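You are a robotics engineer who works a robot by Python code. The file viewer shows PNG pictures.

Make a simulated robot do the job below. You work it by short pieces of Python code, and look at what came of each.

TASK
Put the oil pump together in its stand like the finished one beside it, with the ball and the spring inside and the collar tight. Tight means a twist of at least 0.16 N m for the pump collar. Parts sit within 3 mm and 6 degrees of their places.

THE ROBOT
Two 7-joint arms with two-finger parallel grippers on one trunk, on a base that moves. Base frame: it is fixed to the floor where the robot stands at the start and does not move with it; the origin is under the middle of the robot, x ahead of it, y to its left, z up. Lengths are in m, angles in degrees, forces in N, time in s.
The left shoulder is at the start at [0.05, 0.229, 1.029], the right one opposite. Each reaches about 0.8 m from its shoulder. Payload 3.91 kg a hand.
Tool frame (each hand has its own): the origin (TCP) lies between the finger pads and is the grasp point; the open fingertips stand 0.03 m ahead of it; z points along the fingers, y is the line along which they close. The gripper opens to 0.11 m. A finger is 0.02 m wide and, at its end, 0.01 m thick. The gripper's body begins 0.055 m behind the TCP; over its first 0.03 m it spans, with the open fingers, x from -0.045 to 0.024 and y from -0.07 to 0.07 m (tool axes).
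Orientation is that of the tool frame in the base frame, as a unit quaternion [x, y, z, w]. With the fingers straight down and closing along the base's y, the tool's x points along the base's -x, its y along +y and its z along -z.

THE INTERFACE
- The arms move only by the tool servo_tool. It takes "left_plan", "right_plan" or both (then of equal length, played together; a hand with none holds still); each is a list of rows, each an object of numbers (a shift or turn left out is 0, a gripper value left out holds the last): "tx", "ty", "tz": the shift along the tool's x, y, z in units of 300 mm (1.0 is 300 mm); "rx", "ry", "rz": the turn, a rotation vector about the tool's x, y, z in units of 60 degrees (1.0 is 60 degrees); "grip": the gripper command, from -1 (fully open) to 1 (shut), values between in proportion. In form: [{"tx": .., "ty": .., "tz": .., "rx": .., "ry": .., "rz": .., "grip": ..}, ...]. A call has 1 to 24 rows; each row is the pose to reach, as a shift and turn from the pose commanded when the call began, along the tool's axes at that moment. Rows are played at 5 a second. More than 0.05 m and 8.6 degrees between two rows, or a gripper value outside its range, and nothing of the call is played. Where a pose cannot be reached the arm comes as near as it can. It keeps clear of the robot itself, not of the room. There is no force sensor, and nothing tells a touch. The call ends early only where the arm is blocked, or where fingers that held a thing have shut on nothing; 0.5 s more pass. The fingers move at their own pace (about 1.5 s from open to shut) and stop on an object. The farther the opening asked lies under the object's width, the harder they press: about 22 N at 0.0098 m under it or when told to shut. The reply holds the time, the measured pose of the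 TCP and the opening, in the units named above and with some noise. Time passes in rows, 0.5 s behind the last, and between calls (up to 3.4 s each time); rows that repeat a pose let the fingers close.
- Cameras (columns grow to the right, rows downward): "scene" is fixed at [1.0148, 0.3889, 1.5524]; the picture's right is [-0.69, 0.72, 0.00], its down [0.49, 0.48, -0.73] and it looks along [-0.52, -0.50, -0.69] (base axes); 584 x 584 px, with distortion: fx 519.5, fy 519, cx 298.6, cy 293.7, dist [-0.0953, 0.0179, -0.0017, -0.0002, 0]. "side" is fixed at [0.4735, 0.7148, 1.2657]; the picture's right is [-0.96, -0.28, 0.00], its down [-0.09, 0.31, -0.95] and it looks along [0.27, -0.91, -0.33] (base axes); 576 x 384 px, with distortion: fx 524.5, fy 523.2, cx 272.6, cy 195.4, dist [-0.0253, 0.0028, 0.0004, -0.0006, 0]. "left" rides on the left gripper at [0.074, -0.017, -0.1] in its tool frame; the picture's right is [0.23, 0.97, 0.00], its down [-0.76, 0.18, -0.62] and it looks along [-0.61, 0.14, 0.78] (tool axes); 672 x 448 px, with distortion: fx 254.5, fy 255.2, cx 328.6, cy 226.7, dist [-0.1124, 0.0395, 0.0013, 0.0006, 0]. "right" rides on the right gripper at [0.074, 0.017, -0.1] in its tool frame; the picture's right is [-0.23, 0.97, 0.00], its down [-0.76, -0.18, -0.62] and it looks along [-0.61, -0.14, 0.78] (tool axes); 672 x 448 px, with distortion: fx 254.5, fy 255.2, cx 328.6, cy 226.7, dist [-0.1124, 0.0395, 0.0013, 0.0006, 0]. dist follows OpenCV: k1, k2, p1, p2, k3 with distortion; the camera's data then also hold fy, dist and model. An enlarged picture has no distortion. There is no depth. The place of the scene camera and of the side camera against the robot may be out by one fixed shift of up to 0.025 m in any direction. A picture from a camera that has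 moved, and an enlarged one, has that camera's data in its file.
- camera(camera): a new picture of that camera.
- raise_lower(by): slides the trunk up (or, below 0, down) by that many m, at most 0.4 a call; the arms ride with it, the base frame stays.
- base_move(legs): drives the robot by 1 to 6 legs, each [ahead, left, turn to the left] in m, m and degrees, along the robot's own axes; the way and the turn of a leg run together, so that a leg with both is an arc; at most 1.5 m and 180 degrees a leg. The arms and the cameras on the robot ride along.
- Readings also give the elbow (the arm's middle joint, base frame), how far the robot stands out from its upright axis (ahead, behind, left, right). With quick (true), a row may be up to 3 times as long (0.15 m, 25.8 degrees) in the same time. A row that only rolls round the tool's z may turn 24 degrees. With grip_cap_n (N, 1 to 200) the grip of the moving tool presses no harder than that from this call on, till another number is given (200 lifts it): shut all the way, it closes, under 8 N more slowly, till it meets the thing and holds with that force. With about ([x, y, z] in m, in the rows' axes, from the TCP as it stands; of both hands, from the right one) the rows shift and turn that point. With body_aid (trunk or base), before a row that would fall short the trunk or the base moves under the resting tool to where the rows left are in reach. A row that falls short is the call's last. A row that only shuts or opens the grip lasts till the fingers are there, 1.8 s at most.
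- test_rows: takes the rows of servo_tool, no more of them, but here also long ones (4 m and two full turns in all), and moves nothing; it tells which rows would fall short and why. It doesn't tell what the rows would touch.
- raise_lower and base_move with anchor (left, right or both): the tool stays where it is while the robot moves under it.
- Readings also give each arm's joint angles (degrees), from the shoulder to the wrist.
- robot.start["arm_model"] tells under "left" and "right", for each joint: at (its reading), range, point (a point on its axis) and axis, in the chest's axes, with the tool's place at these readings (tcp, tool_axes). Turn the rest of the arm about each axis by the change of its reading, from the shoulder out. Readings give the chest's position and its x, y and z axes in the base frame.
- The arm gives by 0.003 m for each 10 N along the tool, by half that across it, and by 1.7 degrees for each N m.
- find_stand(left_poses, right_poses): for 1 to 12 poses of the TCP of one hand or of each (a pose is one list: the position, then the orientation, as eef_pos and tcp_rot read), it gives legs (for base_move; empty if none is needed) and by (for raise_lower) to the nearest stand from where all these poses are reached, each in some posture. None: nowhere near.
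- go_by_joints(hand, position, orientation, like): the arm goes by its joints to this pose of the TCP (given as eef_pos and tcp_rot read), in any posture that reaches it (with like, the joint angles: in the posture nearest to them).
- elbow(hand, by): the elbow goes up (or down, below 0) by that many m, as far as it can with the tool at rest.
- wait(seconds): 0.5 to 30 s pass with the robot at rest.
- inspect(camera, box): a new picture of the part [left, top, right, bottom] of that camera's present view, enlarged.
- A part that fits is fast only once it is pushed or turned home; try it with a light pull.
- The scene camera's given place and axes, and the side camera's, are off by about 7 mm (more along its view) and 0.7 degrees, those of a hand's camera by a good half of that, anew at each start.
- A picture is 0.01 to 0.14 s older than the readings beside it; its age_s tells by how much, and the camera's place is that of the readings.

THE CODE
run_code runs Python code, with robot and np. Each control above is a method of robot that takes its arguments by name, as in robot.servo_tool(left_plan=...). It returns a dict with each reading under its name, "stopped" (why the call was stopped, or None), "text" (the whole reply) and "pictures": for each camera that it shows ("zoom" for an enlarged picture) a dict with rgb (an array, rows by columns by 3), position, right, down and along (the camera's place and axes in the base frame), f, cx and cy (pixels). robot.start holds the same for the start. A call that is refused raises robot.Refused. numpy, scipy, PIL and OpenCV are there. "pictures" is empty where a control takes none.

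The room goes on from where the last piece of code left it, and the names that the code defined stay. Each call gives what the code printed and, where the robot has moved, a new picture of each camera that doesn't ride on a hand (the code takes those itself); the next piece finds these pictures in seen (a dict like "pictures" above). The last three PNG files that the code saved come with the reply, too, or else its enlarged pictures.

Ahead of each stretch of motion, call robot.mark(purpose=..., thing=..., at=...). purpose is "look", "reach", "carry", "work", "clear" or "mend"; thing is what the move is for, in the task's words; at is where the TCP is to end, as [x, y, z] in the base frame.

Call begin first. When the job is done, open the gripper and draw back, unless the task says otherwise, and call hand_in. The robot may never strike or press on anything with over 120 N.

Request:
begin()

```text
The code runs in /workdir/runs/start0.
time: 0.0
left_eef_pos: [0.3662, 0.1969, 1.1364]
left_tcp_rot: [-0.001, 1.0, 0.0, 0.0]
left_opening: 0.1102
left_joint angles: [131.1, 43.1, -87.3, 96.6, 126.1, -115.2, 62.7]
left_elbow: [0.2312, 0.4268, 1.1887]
right_eef_pos: [0.3211, -0.1444, 1.2161]
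right_tcp_rot: [0.0, 1.0, -0.001, 0.0]
right_opening: 0.1099
right_joint angles: [149.5, 31.9, -97.7, 86.6, -38.5, 115.2, -116.7]
right_elbow: [0.1912, -0.3769, 1.2646]
trunk travel left (down, up): [-0.249, 0.254]
robot x, y, heading: [-0.0028, 0.0004, -0.1]
stands out: [0.413, 0.295, 0.489, 0.442]
chest position: [-0.0003, -0.0009, 1.0288]
chest axes: [[1.0, 0.0, 0.0], [0.0, 1.0, 0.0], [0.0, 0.0, 1.0]]
at 0 s; pictures: scene, side
```

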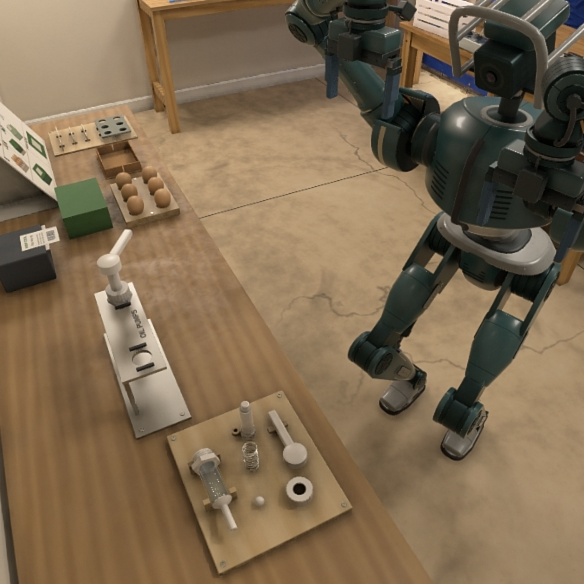

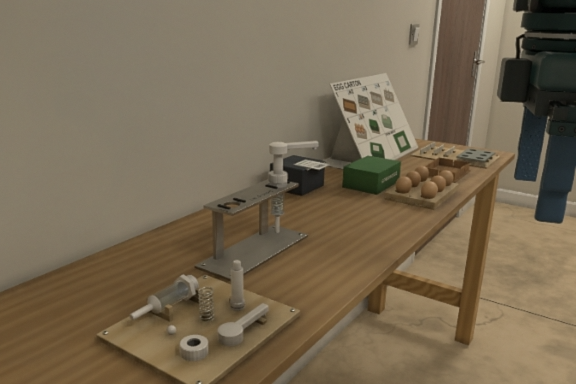

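```python
from PIL import Image
import cv2
print(robot.start.keys())
print(robot.start['arm_model'])
def zoom(cam, box, name):
    r = robot.inspect(camera=cam, box=box)
    p = r['pictures']['zoom']
    Image.fromarray(p['rgb']).save(name)
    print(name, p['rgb'].shape, {k:v for k,v in p.items() if k!='rgb'})
    return p
z1=zoom('scene',[160,380,360,580],'z1.png')
z2=zoom('side',[100,240,310,384],'z2.png')
z3=zoom('scene',[60,220,220,440],'z3.png')
```

```text
dict_keys(['stopped', 'text', 'time', 'left_eef_pos', 'left_tcp_rot', 'left_opening', 'left_joint angles', 'left_elbow', 'right_eef_pos', 'right_tcp_rot', 'right_opening', 'right_joint angles', 'right_elbow', 'trunk travel left (down, up)', 'robot x, y, heading', 'stands out', 'chest position', 'chest axes', 'pictures', 'arm_model'])
{'left': {'at': [131.09, 43.07, -87.29, 96.62, 126.07, -115.17, 62.69], 'range': [[-66.0, 170.0], [-23.0, 147.0], [-147.0, 147.0], [2.0, 144.0], [-164.0, 164.0], [-115.0, 115.0], [-172.0, 172.0]], 'point': [[0.05, 0.1646, 0.0], [0.05, 0.229, 0.0], [0.1012, 0.2925, 0.0447], [0.2303, 0.4261, 0.1585], [0.2823, 0.3608, 0.21], [0.3673, 0.1969, 0.2968], [0.3673, 0.1969, 0.2418]], 'axis': [[0.0, -1.0, 0.0], [-0.6573, 0.0, 0.7536], [-0.5506, -0.6829, -0.4802], [0.6809, -0.0346, -0.7316], [-0.4163, 0.8036, -0.4254], [-0.888, -0.4599, 0.0002], [0.0, 0.0003, 1.0]], 'slides': [False, False, False, False, False, False, False], 'tcp': [0.3673, 0.1969, 0.1068], 'tool_axes': [[-1.0, -0.0013, 0.0], [-0.0013, 1.0, -0.0003], [0.0, -0.0003, -1.0]]}, 'right': {'at': [149.51, 31.88, -97.73, 86.59, -38.49, 115.16, -116.68], 'range': [[-66.0, 170.0], [-23.0, 147.0], [-147.0, 147.0], [2.0, 144.0], [-164.0, 164.0], [-115.0, 115.0], [-172.0, 172.0]], 'point': [[0.05, -0.1646, 0.0], [0.05, -0.229, 0.0], [0.0901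, -0.2781, 0.0681], [0.1912, -0.3759, 0.2345], [0.2384, -0.3098, 0.2895], [0.3213, -0.1449, 0.3763], [0.3212, -0.1448, 0.3213]], 'axis': [[0.0, -1.0, 0.0], [0.8617, 0.0, -0.5074], [0.4309, -0.5281, 0.7317], [-0.8178, 0.1143, 0.564], [0.4064, 0.8085, 0.4255], [-0.8937, 0.4487, 0.001], [-0.0007, 0.0008, -1.0]], 'slides': [False, False, False, False, False, False, False], 'tcp': [0.3211, -0.1447, 0.1863], 'tool_axes': [[-1.0, -0.0003, 0.0007], [-0.0003, 1.0, 0.0008], [-0.0007, 0.0008, -1.0]]}}
z1.png (584, 584, 3) {'position': array([1.0148, 0.3889, 1.5524]), 'right': array([-0.693 ,  0.7209,  0.    ]), 'down': array([ 0.4947,  0.4755, -0.7274]), 'along': array([-0.5244, -0.5041, -0.6862]), 'f': 1435.1, 'cx': 402.9, 'cy': -239.6, 'age_s': 0.052}
z2.png (384, 576, 3) {'position': array([0.4735, 0.7148, 1.2657]), 'right': array([-0.9592, -0.2827,  0.    ]), 'down': array([-0.0921,  0.3126, -0.9454]), 'along': array([ 0.2673, -0.9069, -0.3259]), 'f': 1386.5, 'cx': 467.5, 'cy': -118.4, 'age_s': 0.044}
z3.png (584, 584, 3) {'position': array([1.0148, 0.3889, 1.5524]), 'right': array([-0.693 ,  0.7209,  0.    ]), 'down': array([ 0.4947,  0.4755, -0.7274]), 'along': array([-0.5244, -0.5041, -0.6862]), 'f': 1341.4, 'cx': 710.6, 'cy': 193.9, 'age_s': 0.052}
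at 0 s; pictures: z1.png, z2.png, z3.png
```

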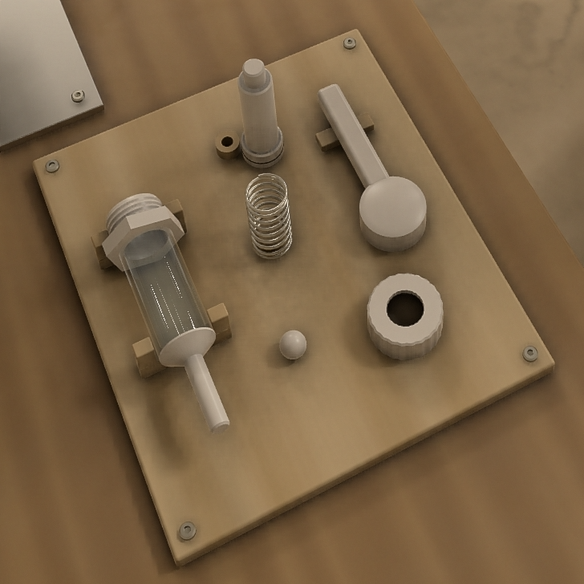

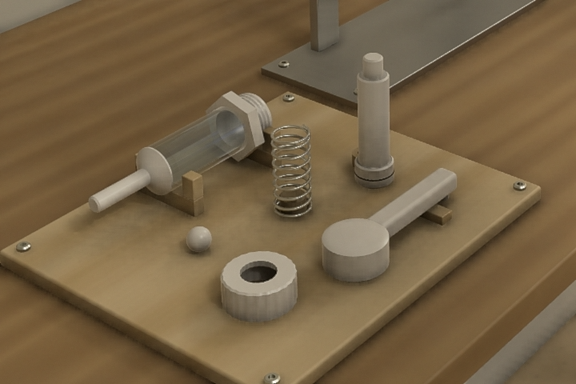

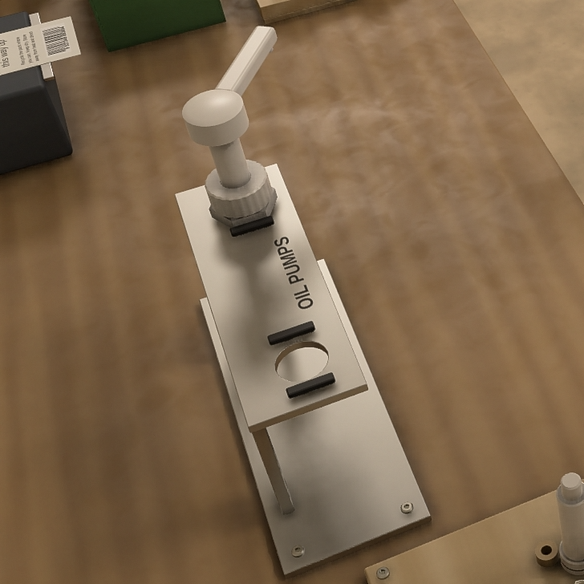

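```python
z4=zoom('side',[230,130,350,250],'z4.png')
z5=zoom('side',[180,170,324,280],'z5.png')
z6=zoom('scene',[75,220,172,317],'z6.png')
```

```text
z4.png (384, 576, 3) {'position': array([0.4735, 0.7148, 1.2657]), 'right': array([-0.9592, -0.2827,  0.    ]), 'down': array([-0.0921,  0.3126, -0.9454]), 'along': array([ 0.2673, -0.9069, -0.3259]), 'f': 1672.2, 'cx': 232.3, 'cy': 209.2, 'age_s': 0.044}
z5.png (384, 576, 3) {'position': array([0.4735, 0.7148, 1.2657]), 'right': array([-0.9592, -0.2827,  0.    ]), 'down': array([-0.0921,  0.3126, -0.9454]), 'along': array([ 0.2673, -0.9069, -0.3259]), 'f': 1824.6, 'cx': 359.6, 'cy': 88.6, 'age_s': 0.044}
z6.png (584, 584, 3) {'position': array([1.0148, 0.3889, 1.5524]), 'right': array([-0.693 ,  0.7209,  0.    ]), 'down': array([ 0.4947,  0.4755, -0.7274]), 'along': array([-0.5244, -0.5041, -0.6862]), 'f': 3018.2, 'cx': 1323.6, 'cy': 440.2, 'age_s': 0.052}
at 0 s; pictures: z4.png, z5.png, z6.png
```

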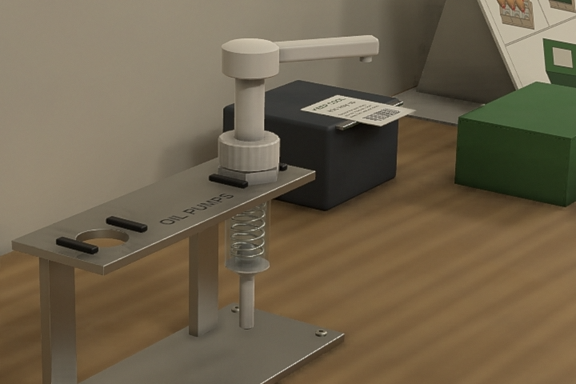

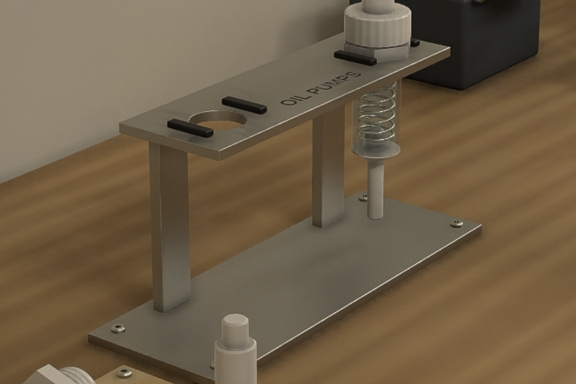

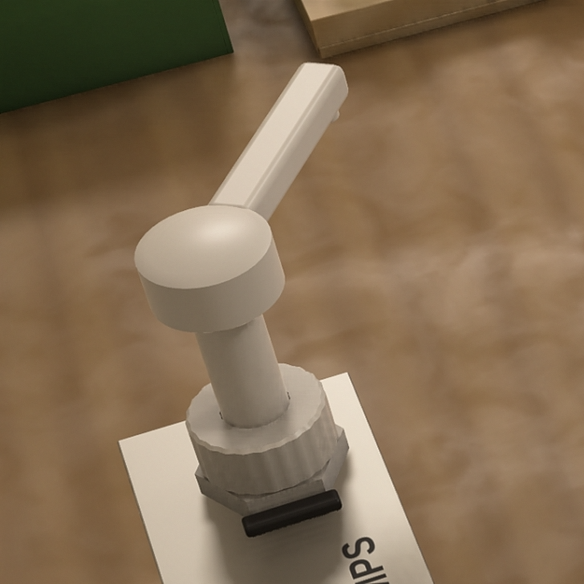

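```python
z7=zoom('scene',[175,438,272,535],'z7.png')
z8=zoom('scene',[222,392,319,489],'z8.png')
z9=zoom('side',[124,264,220,328],'z9.png')
```

```text
z7.png (584, 584, 3) {'position': array([1.0148, 0.3889, 1.5524]), 'right': array([-0.693 ,  0.7209,  0.    ]), 'down': array([ 0.4947,  0.4755, -0.7274]), 'along': array([-0.5244, -0.5041, -0.6862]), 'f': 2948.6, 'cx': 728.5, 'cy': -827.5, 'age_s': 0.052}
z8.png (584, 584, 3) {'position': array([1.0148, 0.3889, 1.5524]), 'right': array([-0.693 ,  0.7209,  0.    ]), 'down': array([ 0.4947,  0.4755, -0.7274]), 'along': array([-0.5244, -0.5041, -0.6862]), 'f': 3028.8, 'cx': 458.4, 'cy': -576.4, 'age_s': 0.052}
z9.png (384, 576, 3) {'position': array([0.4735, 0.7148, 1.2657]), 'right': array([-0.9592, -0.2827,  0.    ]), 'down': array([-0.0921,  0.3126, -0.9454]), 'along': array([ 0.2673, -0.9069, -0.3259]), 'f': 3121.8, 'cx': 888.2, 'cy': -409.7, 'age_s': 0.044}
at 0 s; pictures: z7.png, z8.png, z9.png
```

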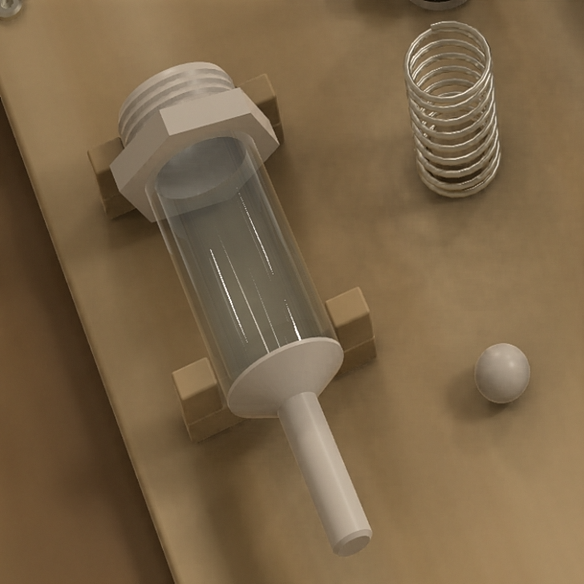

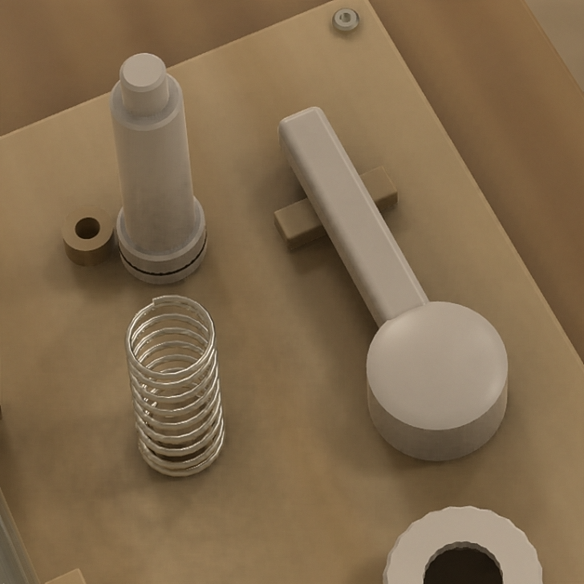

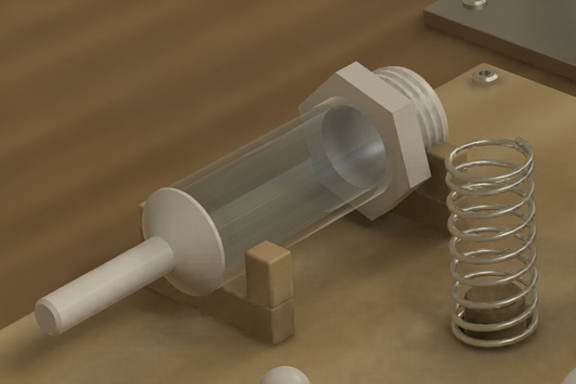

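```python
from scipy.spatial.transform import Rotation as R
np.set_printoptions(precision=4, suppress=True)
def ray(p,u,v):
    f=p['f']; fy=p.get('fy',f)
    if 'dist' in p and p['dist'] is not None:
        K=np.array([[f,0,p['cx']],[0,fy,p['cy']],[0,0,1.]])
        x,y=cv2.undistortPointsIter(np.array([[[u,v]]],float),K,np.array(p['dist'],float),None,None,(3,50,1e-9))[0,0]
    else:
        x=(u-p['cx'])/f; y=(v-p['cy'])/fy
    d=np.array(p['along'])+x*np.array(p['right'])+y*np.array(p['down'])
    return np.array(p['position']), d/np.linalg.norm(d)
def tri(*obs):
    A=np.zeros((3,3)); b=np.zeros(3); rs=[]
    for p,u,v in obs:
        o,d=ray(p,u,v); M=np.eye(3)-np.outer(d,d); A+=M; b+=M@o; rs.append((o,M))
    X=np.linalg.solve(A,b)
    return X, [round(float(np.linalg.norm(M@(X-o))),4) for o,M in rs]
def onz(p,u,v,z):
    o,d=ray(p,u,v); return o+d*(z-o[2])/d[2]
def proj(p,X):
    X=np.atleast_2d(X)-np.array(p['position'])
    c=np.stack([X@p['right'],X@p['down'],X@p['along']],1)
    f=p['f']; fy=p.get('fy',f)
    if 'dist' in p and p['dist'] is not None:
        K=np.array([[f,0,p['cx']],[0,fy,p['cy']],[0,0,1.]])
        return cv2.projectPoints(c,np.zeros(3),np.zeros(3),K,np.array(p['dist'],float))[0][:,0]
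    return np.stack([p['cx']+f*c[:,0]/c[:,2],p['cy']+fy*c[:,1]/c[:,2]],1)
pts={
'screwA':((z1,52,166),(z2,289,97)),
'screwB':((z1,350,43),(z2,520,185)),
'screwC':((z1,531,353),(z2,272,378)),
'screwD':((z1,188,530),(z2,24,246)),
'ball':((z1,292,345),(z2,199,239)),
'collar_top':((z1,405,309),(z2,258,271)),
'head_top':((z1,393,205),(z2,356,237)),
'piston_top':((z1,254,68),(z2,373,57)),
'spring_top':((z1,267,192),(z2,291,132)),
'tube_end':((z7,353,542),(z9,47,318)),
'hole':((z3,302,361),(z5,218,120)),
'fin_head_top':((z6,203,246),(z4,250,45)),
'plate_c1':((z3,249,427),(z5,120,124)),
'plate_c2':((z3,367,385),(z5,219,151)),
'plate_c3':((z3,277,164),(z5,450,46)),
'standscrew':((z3,298,551),(z5,118,328)),
'fin_spout':((z6,323,65),(z4,376,37)),
'spout':((z1,328,88),(z2,449,171)),
}
for k,v in pts.items(): print(k,*tri(*v))
zb=zoom('side',[150,300,246,364],'z1.png')
zc=zoom('side',[190,252,290,320],'z2.png')
zd=zoom('side',[230,170,326,234],'z3.png')
```

```text
screwA [ 0.8342 -0.0662  0.8137] [0.0032, 0.0032]
screwB [ 0.654  -0.0034  0.8125] [0.0029, 0.0029]
screwC [0.7263 0.2042 0.8135] [0.0031, 0.0031]
screwD [0.9063 0.1416 0.8146] [0.0031, 0.0031]
ball [0.8114 0.113  0.8187] [0.0031, 0.0031]
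collar_top [0.76   0.1453 0.8289] [0.0032, 0.0032]
head_top [0.7215 0.0993 0.8282] [0.0027, 0.0027]
piston_top [0.7415 0.0137 0.8948] [0.0032, 0.0032]
spring_top [0.7763 0.0594 0.8634] [0.0031, 0.0031]
tube_end [0.8689 0.125  0.8382] [0.0028, 0.0028]
hole [ 0.8099 -0.1487  0.9274] [0.003, 0.003]
fin_head_top [ 0.7602 -0.2905  1.0141] [0.0031, 0.0031]
plate_c1 [ 0.8586 -0.1294  0.927 ] [0.0029, 0.0029]
plate_c2 [ 0.7933 -0.1058  0.927 ] [0.0031, 0.0031]
plate_c3 [ 0.7213 -0.3126  0.9269] [0.003, 0.003]
standscrew [ 0.8611 -0.1195  0.8101] [0.003, 0.003]
fin_spout [ 0.6888 -0.3423  1.0124] [0.0031, 0.0031]
spout [0.693  0.018  0.8278] [0.0031, 0.0031]
z1.png (384, 576, 3) {'position': array([0.4735, 0.7148, 1.2657]), 'right': array([-0.9592, -0.2827,  0.    ]), 'down': array([-0.0921,  0.3126, -0.9454]), 'along': array([ 0.2673, -0.9069, -0.3259]), 'f': 3117.7, 'cx': 732.7, 'cy': -624.1, 'age_s': 0.044}
z2.png (384, 576, 3) {'position': array([0.4735, 0.7148, 1.2657]), 'right': array([-0.9592, -0.2827,  0.    ]), 'down': array([-0.0921,  0.3126, -0.9454]), 'along': array([ 0.2673, -0.9069, -0.3259]), 'f': 2949.0, 'cx': 471.4, 'cy': -319.4, 'age_s': 0.044}
z3.png (384, 576, 3) {'position': array([0.4735, 0.7148, 1.2657]), 'right': array([-0.9592, -0.2827,  0.    ]), 'down': array([-0.0921,  0.3126, -0.9454]), 'along': array([ 0.2673, -0.9069, -0.3259]), 'f': 3134.4, 'cx': 255.6, 'cy': 152.4, 'age_s': 0.044}
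at 0 s; pictures: z1.png, z2.png, z3.png
```

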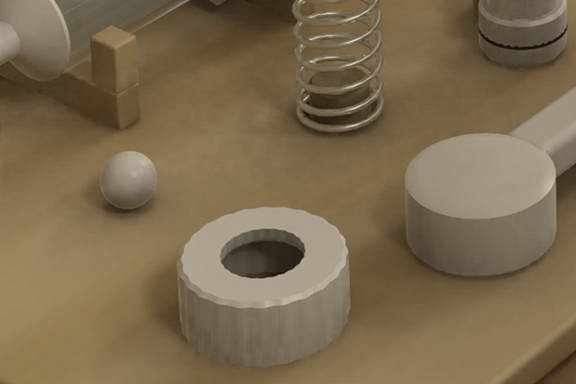

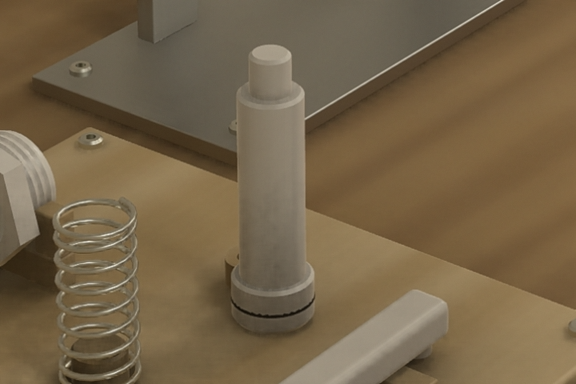

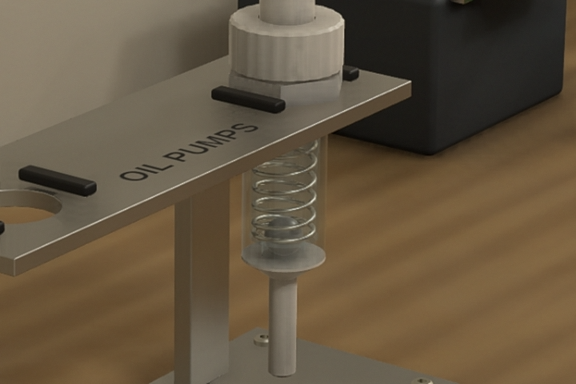

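```python
def cam(c,name=None):
    r=robot.camera(camera=c); p=r['pictures'][c]
    if name: Image.fromarray(p['rgb']).save(name)
    return p,r
L0,r=cam('left','l.png'); print(r['text']); print({k:v for k,v in L0.items() if k!='rgb'})
R0,r=cam('right','r.png'); print(r.keys())
S=robot.start['pictures']['scene']; SD=robot.start['pictures']['side']
for uv in [(183,190),(300,378),(430,582)]: print(onz(S,*uv,0.80))
for uv in [(275,383),(400,265),(515,153)]: print(onz(SD,*uv,0.80))
```

```text
taken
{'position': array([0.2942, 0.179 , 1.2348]), 'right': array([-0.2282,  0.9737, -0.0002]), 'down': array([0.7615, 0.1785, 0.6231]), 'along': array([ 0.6067,  0.1421, -0.7821]), 'f': 254.5, 'cx': 328.6, 'cy': 226.7, 'fy': 255.2, 'dist': array([-0.1124,  0.0395,  0.0013,  0.0006,  0.    ]), 'model': 'radial', 'age_s': 0.032}
dict_keys(['stopped', 'text', 'taken', 'pictures'])
[ 0.3618 -0.6723  0.8   ]
[ 0.5981 -0.0081  0.8   ]
[0.7287 0.3618 0.8   ]
[0.6342 0.1582 0.8   ]
[ 0.4957 -0.2478  0.8   ]
[ 0.1527 -1.2772  0.8   ]
at 0 s; pictures: l.png, r.png
```

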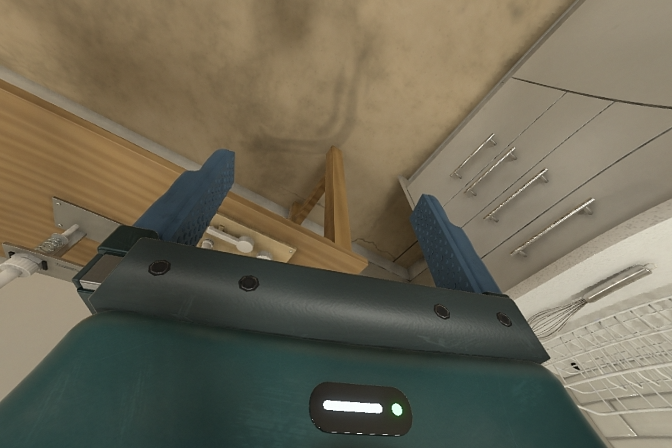

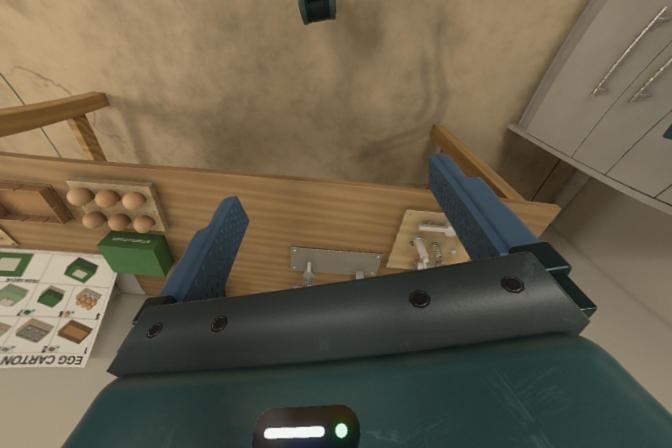

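```python
r1=zoom('right',[280,220,392,295],'z1.png')
r2=zoom('right',[380,200,492,275],'z2.png')
l1=zoom('left',[0,190,130,290],'z3.png')
```

```text
z1.png (448, 672, 3) {'position': array([ 0.2485, -0.1274,  1.3159]), 'right': array([0.226 , 0.9741, 0.0005]), 'down': array([ 0.7613, -0.177 ,  0.6238]), 'along': array([ 0.6078, -0.1406, -0.7816]), 'f': 1505.0, 'cx': 291.4, 'cy': 39.7, 'age_s': 0.025}
z2.png (448, 672, 3) {'position': array([ 0.2485, -0.1274,  1.3159]), 'right': array([0.226 , 0.9741, 0.0005]), 'down': array([ 0.7613, -0.177 ,  0.6238]), 'along': array([ 0.6078, -0.1406, -0.7816]), 'f': 1433.6, 'cx': -290.7, 'cy': 161.1, 'age_s': 0.025}
z3.png (448, 672, 3) {'position': array([0.2942, 0.179 , 1.2348]), 'right': array([-0.2282,  0.9737, -0.0002]), 'down': array([0.7615, 0.1785, 0.6231]), 'along': array([ 0.6067,  0.1421, -0.7821]), 'f': 1051.7, 'cx': 1504.1, 'cy': 166.3, 'age_s': 0.032}
at 0 s; pictures: z1.png, z2.png, z3.png
```

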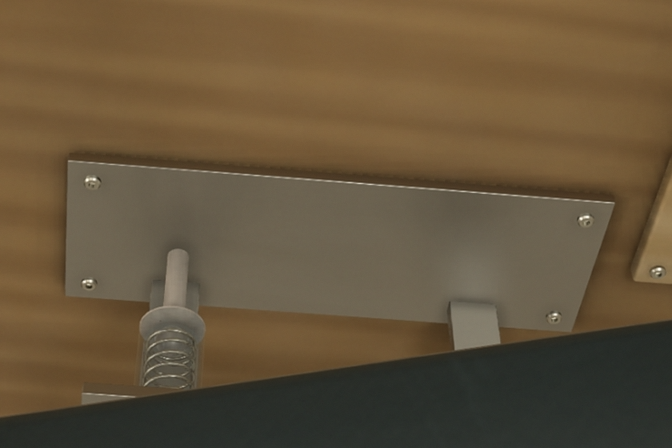

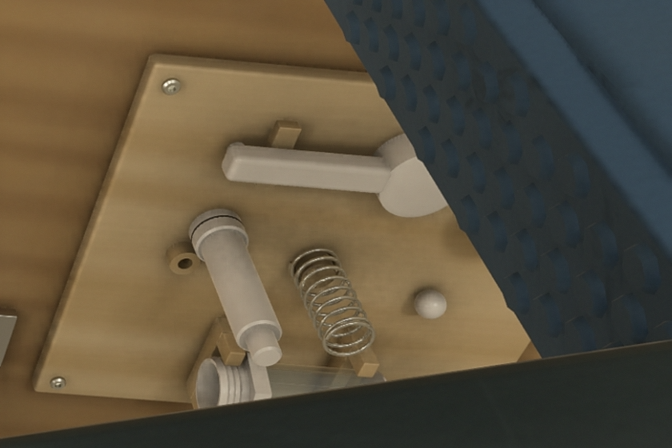

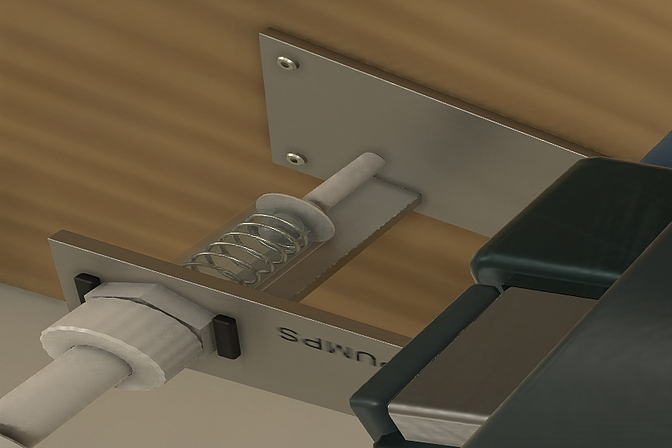

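```python
from scipy.optimize import least_squares
for p in (z1,z3,z6,z7,z8,S): p['cam']='scene'
for p in (z2,z4,z5,z9,zb,zc,zd,SD): p['cam']='side'
for p in (r1,r2,R0): p['cam']='right'
for p in (l1,L0): p['cam']='left'
obs={k:list(v) for k,v in pts.items()}
obs['standscrew']+=[(r1,554,317),(zc,80,68)]
obs['sB']=[(z3,407,508),(r1,585,220)]
obs['sC']=[(z5,457,223),(r1,92,183),(l1,288,63),(z4,321,332)]
obs['sD']=[(r1,89,285),(l1,296,158),(z5,363,198)]
obs['screwA']+=[(r2,58,382),(r1,657,271),(zc,91,139),(z9,485,76)]
obs['screwB']+=[(r2,171,86),(z8,345,19)]
obs['ball']+=[(r2,430,303),(z7,502,373),(zb,128.5,180)]
obs['piston_top']+=[(r2,266,356),(z8,142.5,70),(zc,270,53)]
obs['plate_c3']+=[(l1,48,237),(z6,347,373),(zd,411,81)]
names=list(obs)
def adj(p,d):
    q=dict(p); Rm=R.from_rotvec(d[3:]).as_matrix()
    q['position']=np.array(p['position'])+d[:3]
    for k in ('right','down','along'): q[k]=Rm@np.array(p[k])
    return q
cams=['scene','side','left','right']
def unpack(x):
    sh=x[:3]; D={c:x[3+6*i:9+6*i].copy() for i,c in enumerate(cams)}
    for c in ('scene','side'): D[c][:3]+=sh
    return D, dict(zip(names,x[27:].reshape(-1,3)))
def res(x):
    D,P=unpack(x); r=[x[:3]/0.012]
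    for i,c in enumerate(cams):
        s=1 if i<2 else .55
        r+= [x[3+6*i:6+6*i]/(0.005*s), x[6+6*i:9+6*i]/(np.radians(.45)*s)]
    for k in names:
        for p,u,v in obs[k]:
            r.append((proj(adj(p,D[p['cam']]),P[k])[0]-[u,v])/1.0)
    zs=np.array([P[k][2] for k in('screwA','screwB','screwC','screwD')]); r.append((zs-zs.mean())/0.0001)
    zs=np.array([P[k][2] for k in('standscrew','sB','sC','sD')]); r.append((zs-zs.mean())/0.0001)
    zs=np.array([P[k][2] for k in('plate_c1','plate_c2','plate_c3','hole')]); r.append((zs-zs.mean())/0.0001)
    return np.concatenate(r)
x0=np.r_[np.zeros(27),np.concatenate([tri(*obs[k])[0] for k in names])]
sol=least_squares(res,x0,loss='soft_l1',x_scale=0.001)
D0,P0=unpack(sol.x)
print(sol.cost,sol.x[:3]); 
for c in cams: print(c,D0[c][:3],np.degrees(D0[c][3:]))
for k in names: print(k,P0[k])
vv=(P0['screwD']-P0['screwA']+P0['screwC']-P0['screwB'])/2; print(np.linalg.norm(vv),np.degrees(np.arctan2(vv[1],vv[0])))
uu=(P0['screwA']-P0['screwB']+P0['screwD']-P0['screwC'])/2; print(np.linalg.norm(uu),np.degrees(np.arctan2(uu[1],uu[0])))
vs=(P0['standscrew']-P0['sD']+P0['sB']-P0['sC'])/2; print(np.linalg.norm(vs),np.degrees(np.arctan2(vs[1],vs[0])))
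```

```text
13.31535722518082 [ 0.0013 -0.0059 -0.0033]
scene [ 0.0004 -0.0081 -0.0031] [-0.2616  0.2721  0.0379]
side [ 0.0024 -0.0049 -0.0041] [-0.0988  0.4726 -0.1152]
left [0.0013 0.0006 0.0014] [-0.0641 -0.2415  0.5385]
right [-0.0014 -0.0003 -0.0012] [-0.2399 -0.2994 -0.0835]
screwA [ 0.8317 -0.0793  0.8067]
screwB [ 0.6508 -0.0164  0.8067]
screwC [0.7234 0.1933 0.8067]
screwD [0.9043 0.1302 0.8067]
ball [0.8087 0.1018 0.8119]
collar_top [0.7573 0.1341 0.8224]
head_top [0.7186 0.0877 0.822 ]
piston_top [0.7393 0.0012 0.8892]
spring_top [0.7739 0.0477 0.8571]
tube_end [0.8668 0.1137 0.8308]
hole [ 0.8081 -0.1623  0.9214]
fin_head_top [ 0.7587 -0.3044  1.0098]
plate_c1 [ 0.8571 -0.1421  0.9214]
plate_c2 [ 0.7914 -0.1187  0.9214]
plate_c3 [ 0.7189 -0.3284  0.9214]
standscrew [ 0.859  -0.1334  0.8024]
fin_spout [ 0.6869 -0.3566  1.0087]
spout [0.69   0.0056 0.8218]
sB [ 0.7914 -0.11    0.8024]
sC [ 0.7135 -0.3349  0.8024]
sD [ 0.7816 -0.3587  0.8024]
0.22183298194160075 70.9091459875503
0.19151358221675957 -19.19469244299762
0.23811967324794348 70.9691177859539
at 0 s; pictures: none, as the robot has not moved
```

```python
ang=np.radians(-19.1); U=np.array([np.cos(ang),np.sin(ang),0]); V=np.array([-np.sin(ang),np.cos(ang),0]); Z=np.array([0,0,1.])
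O=P0['hole']*[1,1,0]
RT=np.stack([U,V,Z],1)
def toT(X): return (np.array(X)-O)@RT
def frT(t): return O+np.array(t)@RT.T
A=lambda p: adj(p,D0[p['cam']])
def T3(*o):
    X,e=tri(*[(A(p),u,v) for p,u,v in o]); return np.round(toT(X)*1000,1),e
def Tz(p,u,v,z): return np.round(toT(onz(A(p),u,v,z))*1000,1)
def wid(p,a,b,X):
    q=A(p); o,d1=ray(q,*a); o,d2=ray(q,*b); return round(1000*np.linalg.norm(X-o)*np.linalg.norm(d1-d2),1)
for k in names: print(k,np.round(toT(P0[k])*1000,1))
print('ball d',wid(zb,(100,180),(157,180),P0['ball']))
print('collar d',wid(zb,(178,262),(349,252),P0['collar_top']),'hole',wid(zb,(220,256),(305,252),P0['collar_top']))
print('head d',wid(zb,(405,180),(555,172),P0['head_top']))
print('stem d',wid(zc,(237,110),(305,110),P0['piston_top']),'stub',wid(zc,(249,70),(291,70),P0['piston_top']),'foot',wid(zc,(231,300),(315,300),P0['piston_top']-[0,0,.07]))
print('spring d',wid(z9,(446,165),(535,160),P0['spring_top']))
print('hole d',wid(z5,(188,120),(248,120),P0['hole']))
print('cone ctr',T3((z7,286,377),(z9,184,241)))
print('hex corner a',T3((z7,161,109),(z9,327,76)))
print('hex corner b',T3((z7,240,88),(z9,357,62)),T3((z7,240,88),(z9,412,98)),T3((z7,161,109),(z9,357,62)),T3((z7,167,135),(z9,333,75)),T3((z7,251,113),(z9,391,112)))
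print('post near cone',T3((z7,345,305),(z9,268,252)))
print('rail1',[Tz(z3,*uv,0.926) for uv in [(268,335),(312,321),(270,343),(314,328)]])
print('rail2',[Tz(z3,*uv,0.926) for uv in [(287,388),(332,373),(289,395),(335,380)]])
print('rail1',T3((z3,291,331),(z5,244,102)),T3((z3,311,383),(z5,190,125)))
za=zoom('scene',[170,430,240,500],'z1.png')
ze=zoom('side',[160,268,208,300],'z2.png')
zf=zoom('side',[255,135,330,195],'z3.png')
za['cam']='scene'; ze['cam']=zf['cam']='side'
```

```text
screwA [ -4.8  86.1 806.7]
screwB [-196.3   86.4  806.7]
screwC [-196.4  308.3  806.7]
screwD [ -4.8 307.9 806.7]
ball [-85.8 249.8 811.9]
collar_top [-145.   263.5  822.4]
head_top [-166.3  207.   822. ]
piston_top [-118.5  131.9  889.2]
spring_top [-101.   187.2  857.1]
tube_end [-34.8 280.  830.8]
hole [  0.    0.  921.4]
fin_head_top [  -0.1 -150.5 1009.8]
plate_c1 [ 39.7  35.1 921.4]
plate_c2 [-30.   35.7 921.4]
plate_c3 [ -30.  -186.1  921.4]
standscrew [ 38.7  44.  802.4]
fin_spout [ -51.  -223.3 1008.7]
spout [-166.6  120.   821.8]
sB [-32.9  44.  802.4]
sC [ -32.9 -194.   802.4]
sD [  39.2 -194.3  802.4]
ball d 14.1
collar d 40.1 hole 19.9
head d 37.0
stem d 19.1 stub 11.8 foot 24.3
spring d 23.0
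hole d 32.5
cone ctr (array([-35. , 234.7, 831. ]), [0.0002, 0.0002])
hex corner a (array([-27.8, 168.7, 852.2]), [0.0044, 0.0044])
hex corner b (array([-47.5, 178.1, 865.4]), [0.0026, 0.0026]) (array([-50.6, 164.4, 847.4]), [0.0003, 0.0003]) (array([-29.7, 163.8, 852. ]), [0.0, 0.0]) (array([-28.5, 171.5, 851.2]), [0.0005, 0.0005]) (array([-50.6, 172.4, 846.8]), [0.0, 0.0])
post near cone (array([-54.9, 223.6, 829.6]), [0.0001, 0.0001])
rail1 [array([ 13.3, -25.7, 926. ]), array([-13.7, -24.7, 926. ]), array([ 13.8, -18.7, 926. ]), array([-13.3, -18.5, 926. ])]
rail2 [array([ 13.2,  20.7, 926. ]), array([-13.6,  21.6, 926. ]), array([ 13.4,  26.4, 926. ]), array([-13.7,  27.6, 926. ])]
rail1 (array([  0. , -22.6, 925.7]), [0.0002, 0.0002]) (array([ -0.3,  23.5, 925.8]), [0.0002, 0.0002])
z1.png (584, 584, 3) {'position': array([1.0148, 0.3889, 1.5524]), 'right': array([-0.693 ,  0.7209,  0.    ]), 'down': array([ 0.4947,  0.4755, -0.7274]), 'along': array([-0.5244, -0.5041, -0.6862]), 'f': 4115.4, 'cx': 1046.8, 'cy': -1090.8, 'age_s': 0.052}
z2.png (384, 576, 3) {'position': array([0.4735, 0.7148, 1.2657]), 'right': array([-0.9592, -0.2827,  0.    ]), 'down': array([-0.0921,  0.3126, -0.9454]), 'along': array([ 0.2673, -0.9069, -0.3259]), 'f': 6252.0, 'cx': 1345.2, 'cy': -868.4, 'age_s': 0.044}
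z3.png (384, 576, 3) {'position': array([0.4735, 0.7148, 1.2657]), 'right': array([-0.9592, -0.2827,  0.    ]), 'down': array([-0.0921,  0.3126, -0.9454]), 'along': array([ 0.2673, -0.9069, -0.3259]), 'f': 3344.6, 'cx': 160.8, 'cy': 386.6, 'age_s': 0.044}
at 0 s; pictures: z1.png, z2.png, z3.png
```

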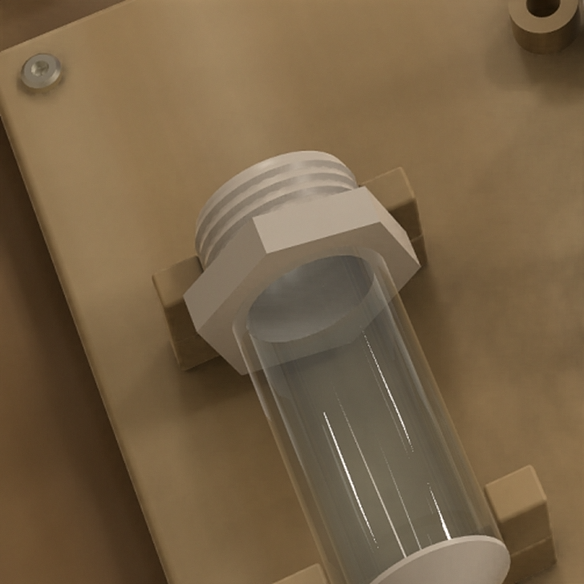

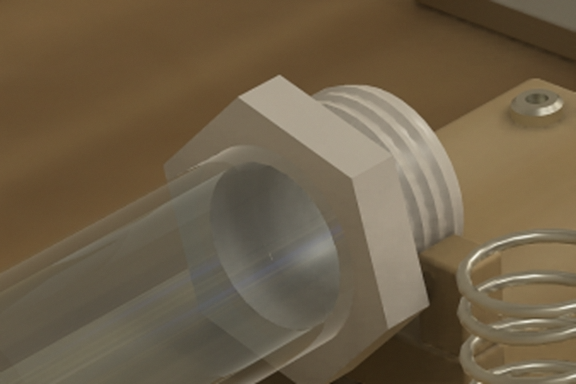

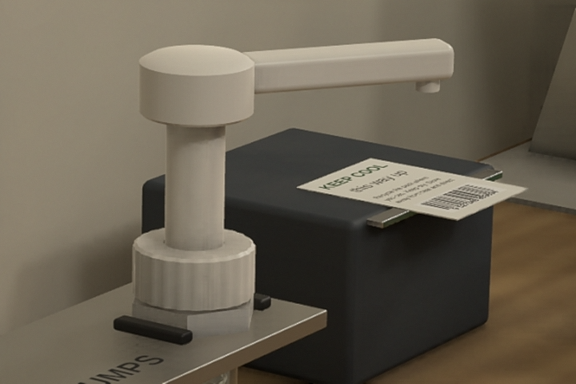

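```python
c=[T3((za,253,217),(ze,279,75)),T3((za,266,254),(ze,239,97)),T3((za,365,186),(ze,390,156)),T3((za,380,221),(ze,353,179)),T3((za,420,265),(ze,392,329)),T3((za,196,328),(ze,163,168)),T3((za,406,231),(ze,429,304))]
for x in c: print(x)
fr=np.array([c[i][0] for i in (5,1,3,4)])
def rr(x): return np.concatenate([fr[i][[0,2]]-(x[:2]+x[2]*np.array([np.cos(x[3]+i*np.pi/3),np.sin(x[3]+i*np.pi/3)])) for i in range(4)])
s=least_squares(rr,[-35,831,21,0.2]); print(s.x[:3],np.degrees(s.x[3]),s.fun)
print('post near neck',T3((za,402,167),(ze,503,253)),[Tz(za,*uv,0.8296) for uv in [(402,167),(414,196),(152,276),(164,306),(196,257)]])
print('post near cone',[Tz(za,*uv,0.8296) for uv in [(485,484),(529,464),(545,496),(500,516)]])
Xh=frT([-.035,.16,.831])
print('neck d',wid(za,(197,232),(352,172),Xh),'barrel d',wid(za,(268,425),(432,358),frT([-.035,.2,.831])))
# overlay circles
def circ(c,n,r,N=72):
    n=np.array(n,float); a=np.cross(n,[0.3,0.5,0.81]); a/=np.linalg.norm(a); b=np.cross(n,a)
    t=np.linspace(0,2*np.pi,N); return np.array(c)+r*(np.outer(np.cos(t),a)+np.outer(np.sin(t),b))
def over(p,curves,name,s=2,crop=None):
    im=cv2.resize(p['rgb'],None,fx=s,fy=s,interpolation=cv2.INTER_CUBIC).copy()
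    cols=[(255,0,0),(0,255,0),(0,128,255),(255,255,0),(255,0,255),(0,255,255)]
    for i,cv in enumerate(curves):
        uv=(proj(p,cv)+0.5)*s-0.5
        for q in uv: cv2.circle(im,tuple(int(k) for k in np.round(q*16)),16,cols[i%6],-1,cv2.LINE_AA,4)
    if crop: im=im[crop[1]*s:crop[3]*s,crop[0]*s:crop[2]*s]
    Image.fromarray(im).save(name)
cs=[circ(frT([-.035,v,.831]),V,r) for v,r in [(.150,.0165),(.172,.015),(.172,.0125),(.2345,.015)]]
over(A(za),cs,'o1.png'); over(A(ze),cs,'o2.png')
cs=[circ(frT([0,-.1505,z]),Z,r) for z,r in [(.9294,.02),(.9474,.02),(.990,.0185),(1.007,.0185)]]
over(A(zf),cs,'o3.png')
```

```text
(array([-29.3, 163.9, 852.1]), [0.0001, 0.0001])
(array([-29.1, 171.7, 851.8]), [0.0001, 0.0001])
(array([-50.5, 164.1, 846.4]), [0.0002, 0.0002])
(array([-50.6, 171.8, 846.1]), [0.0, 0.0])
(array([-56.4, 171.4, 824.7]), [0.0, 0.0])
(array([-13.5, 171.4, 836. ]), [0.0004, 0.0004])
(array([-56.4, 164. , 825.2]), [0.0001, 0.0001])
[-34.9493 830.3558  22.1976] 14.771318044218294 [-0.0147 -0.0154  0.0186  0.026  -0.0173 -0.0144  0.0134  0.0037]
post near neck (array([-60.1, 153.1, 829.3]), [0.0001, 0.0001]) [array([-60. , 153.4, 829.6]), array([-59.9, 160.2, 829.6]), array([ -9.9, 153.4, 829.6]), array([-10. , 160.3, 829.6]), array([-18.5, 153.4, 829.6])]
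post near cone [array([-51.1, 220.3, 829.6]), array([-59.6, 220.4, 829.6]), array([-59.9, 227.3, 829.6]), array([-51.3, 227.1, 829.6])]
neck d 30.5 barrel d 31.4
at 0 s; pictures: o1.png, o2.png, o3.png
```

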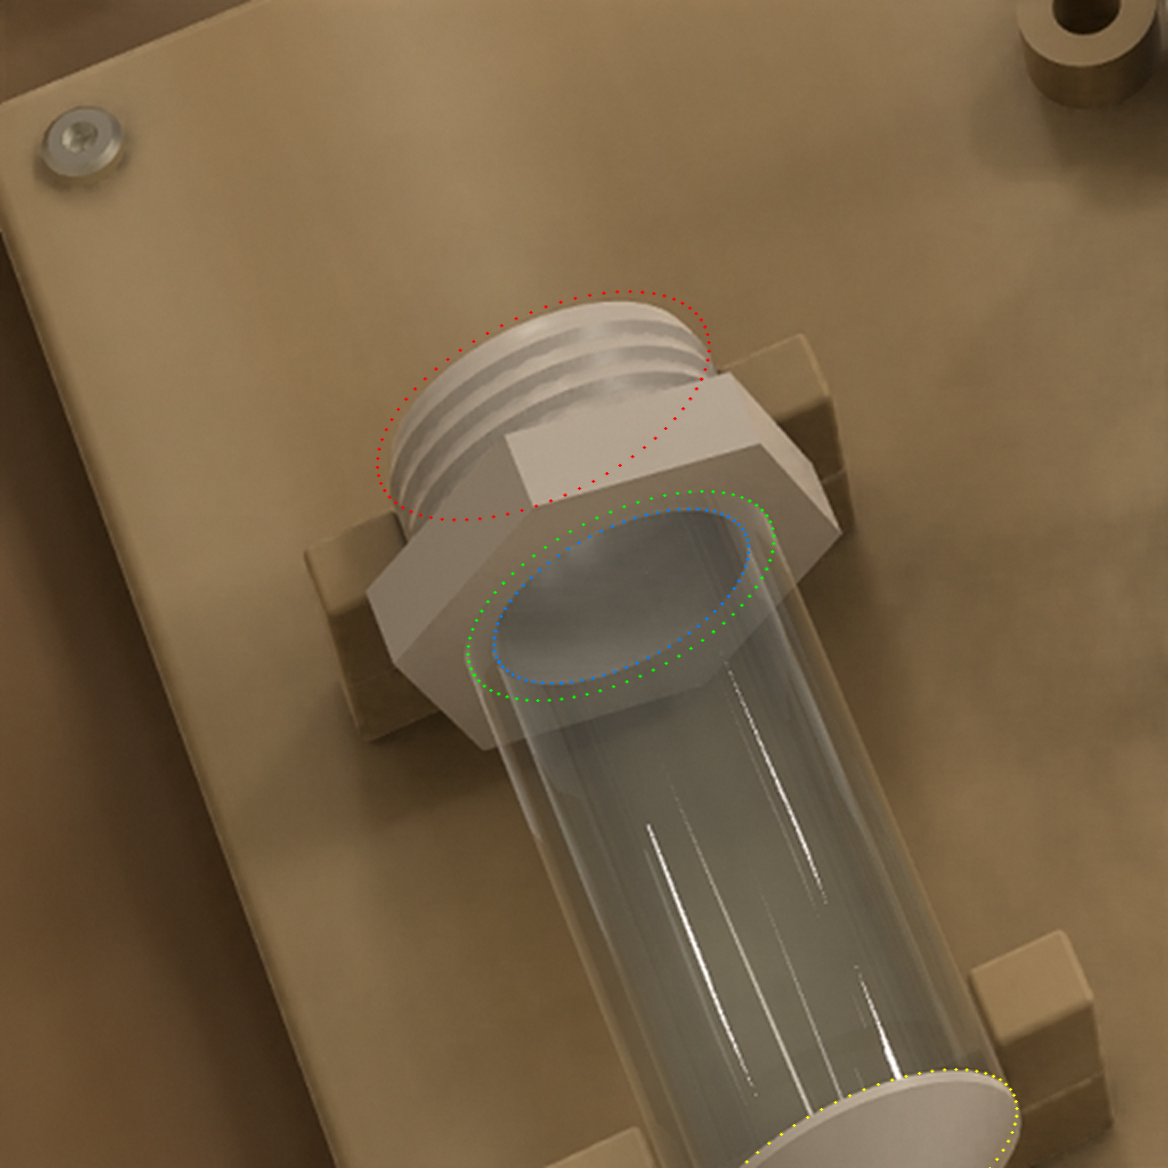

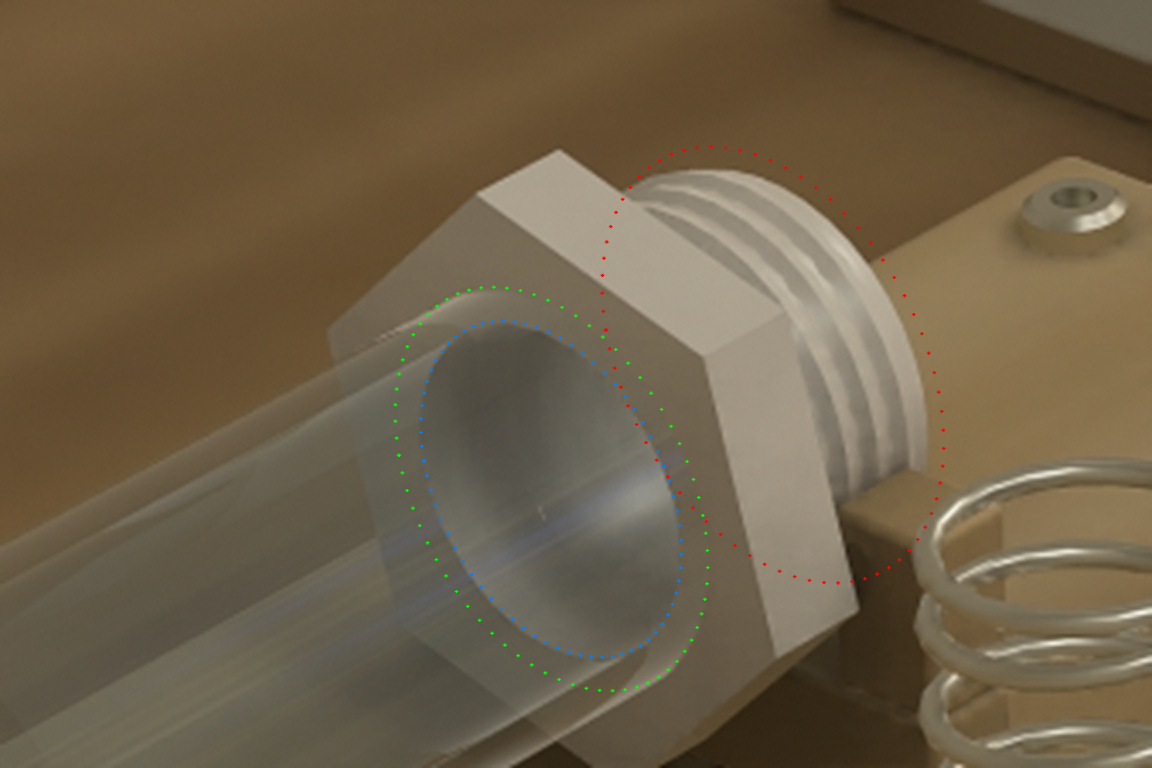

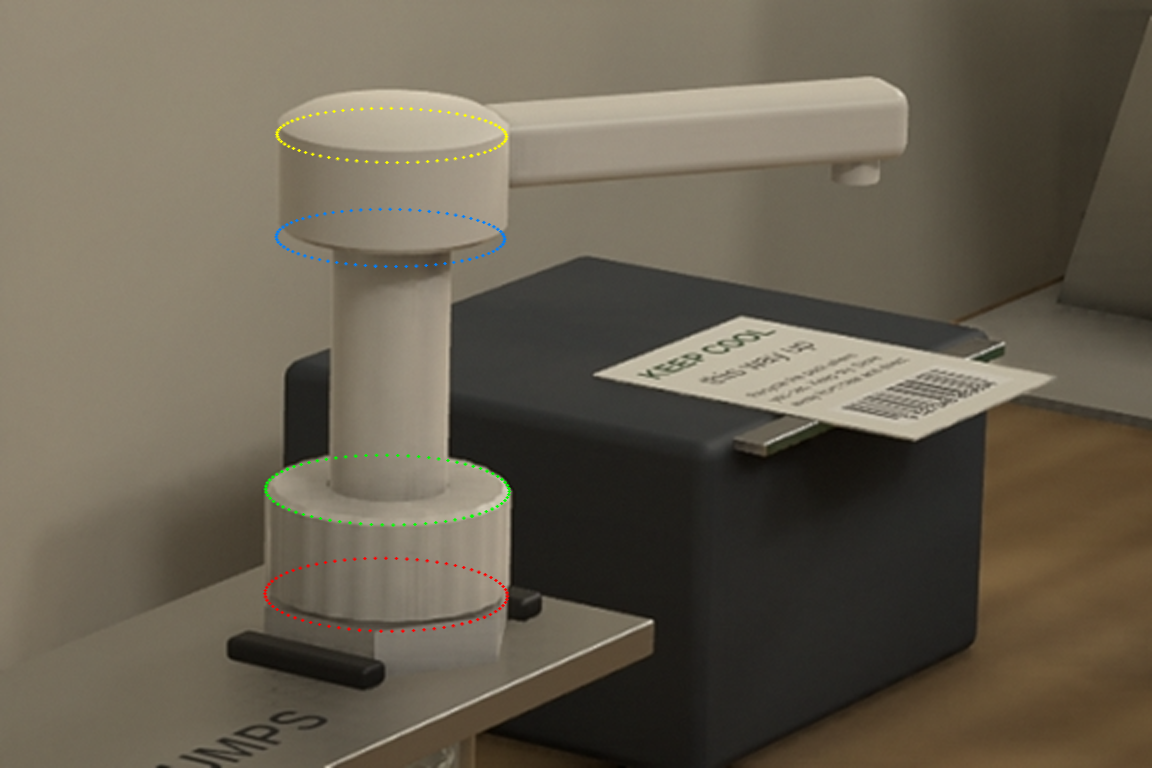

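```python
f1=zoom('scene',[290,0,430,140],'z1.png')
f2=zoom('side',[420,0,576,240],'z2.png')
f3=zoom('right',[160,180,300,310],'z3.png')
```

```text
z1.png (584, 584, 3) {'position': array([1.0148, 0.3889, 1.5524]), 'right': array([-0.693 ,  0.7209,  0.    ]), 'down': array([ 0.4947,  0.4755, -0.7274]), 'along': array([-0.5244, -0.5041, -0.6862]), 'f': 2034.6, 'cx': 42.6, 'cy': 1190.6, 'age_s': 0.052}
z2.png (384, 576, 3) {'position': array([0.4735, 0.7148, 1.2657]), 'right': array([-0.9592, -0.2827,  0.    ]), 'down': array([-0.0921,  0.3126, -0.9454]), 'along': array([ 0.2673, -0.9069, -0.3259]), 'f': 827.0, 'cx': 88.3, 'cy': 312.9, 'age_s': 0.044}
z3.png (448, 672, 3) {'position': array([ 0.2485, -0.1274,  1.3159]), 'right': array([0.226 , 0.9741, 0.0005]), 'down': array([ 0.7613, -0.177 ,  0.6238]), 'along': array([ 0.6078, -0.1406, -0.7816]), 'f': 833.3, 'cx': 674.8, 'cy': 161.0, 'age_s': 0.025}
at 0 s; pictures: z1.png, z2.png, z3.png
```

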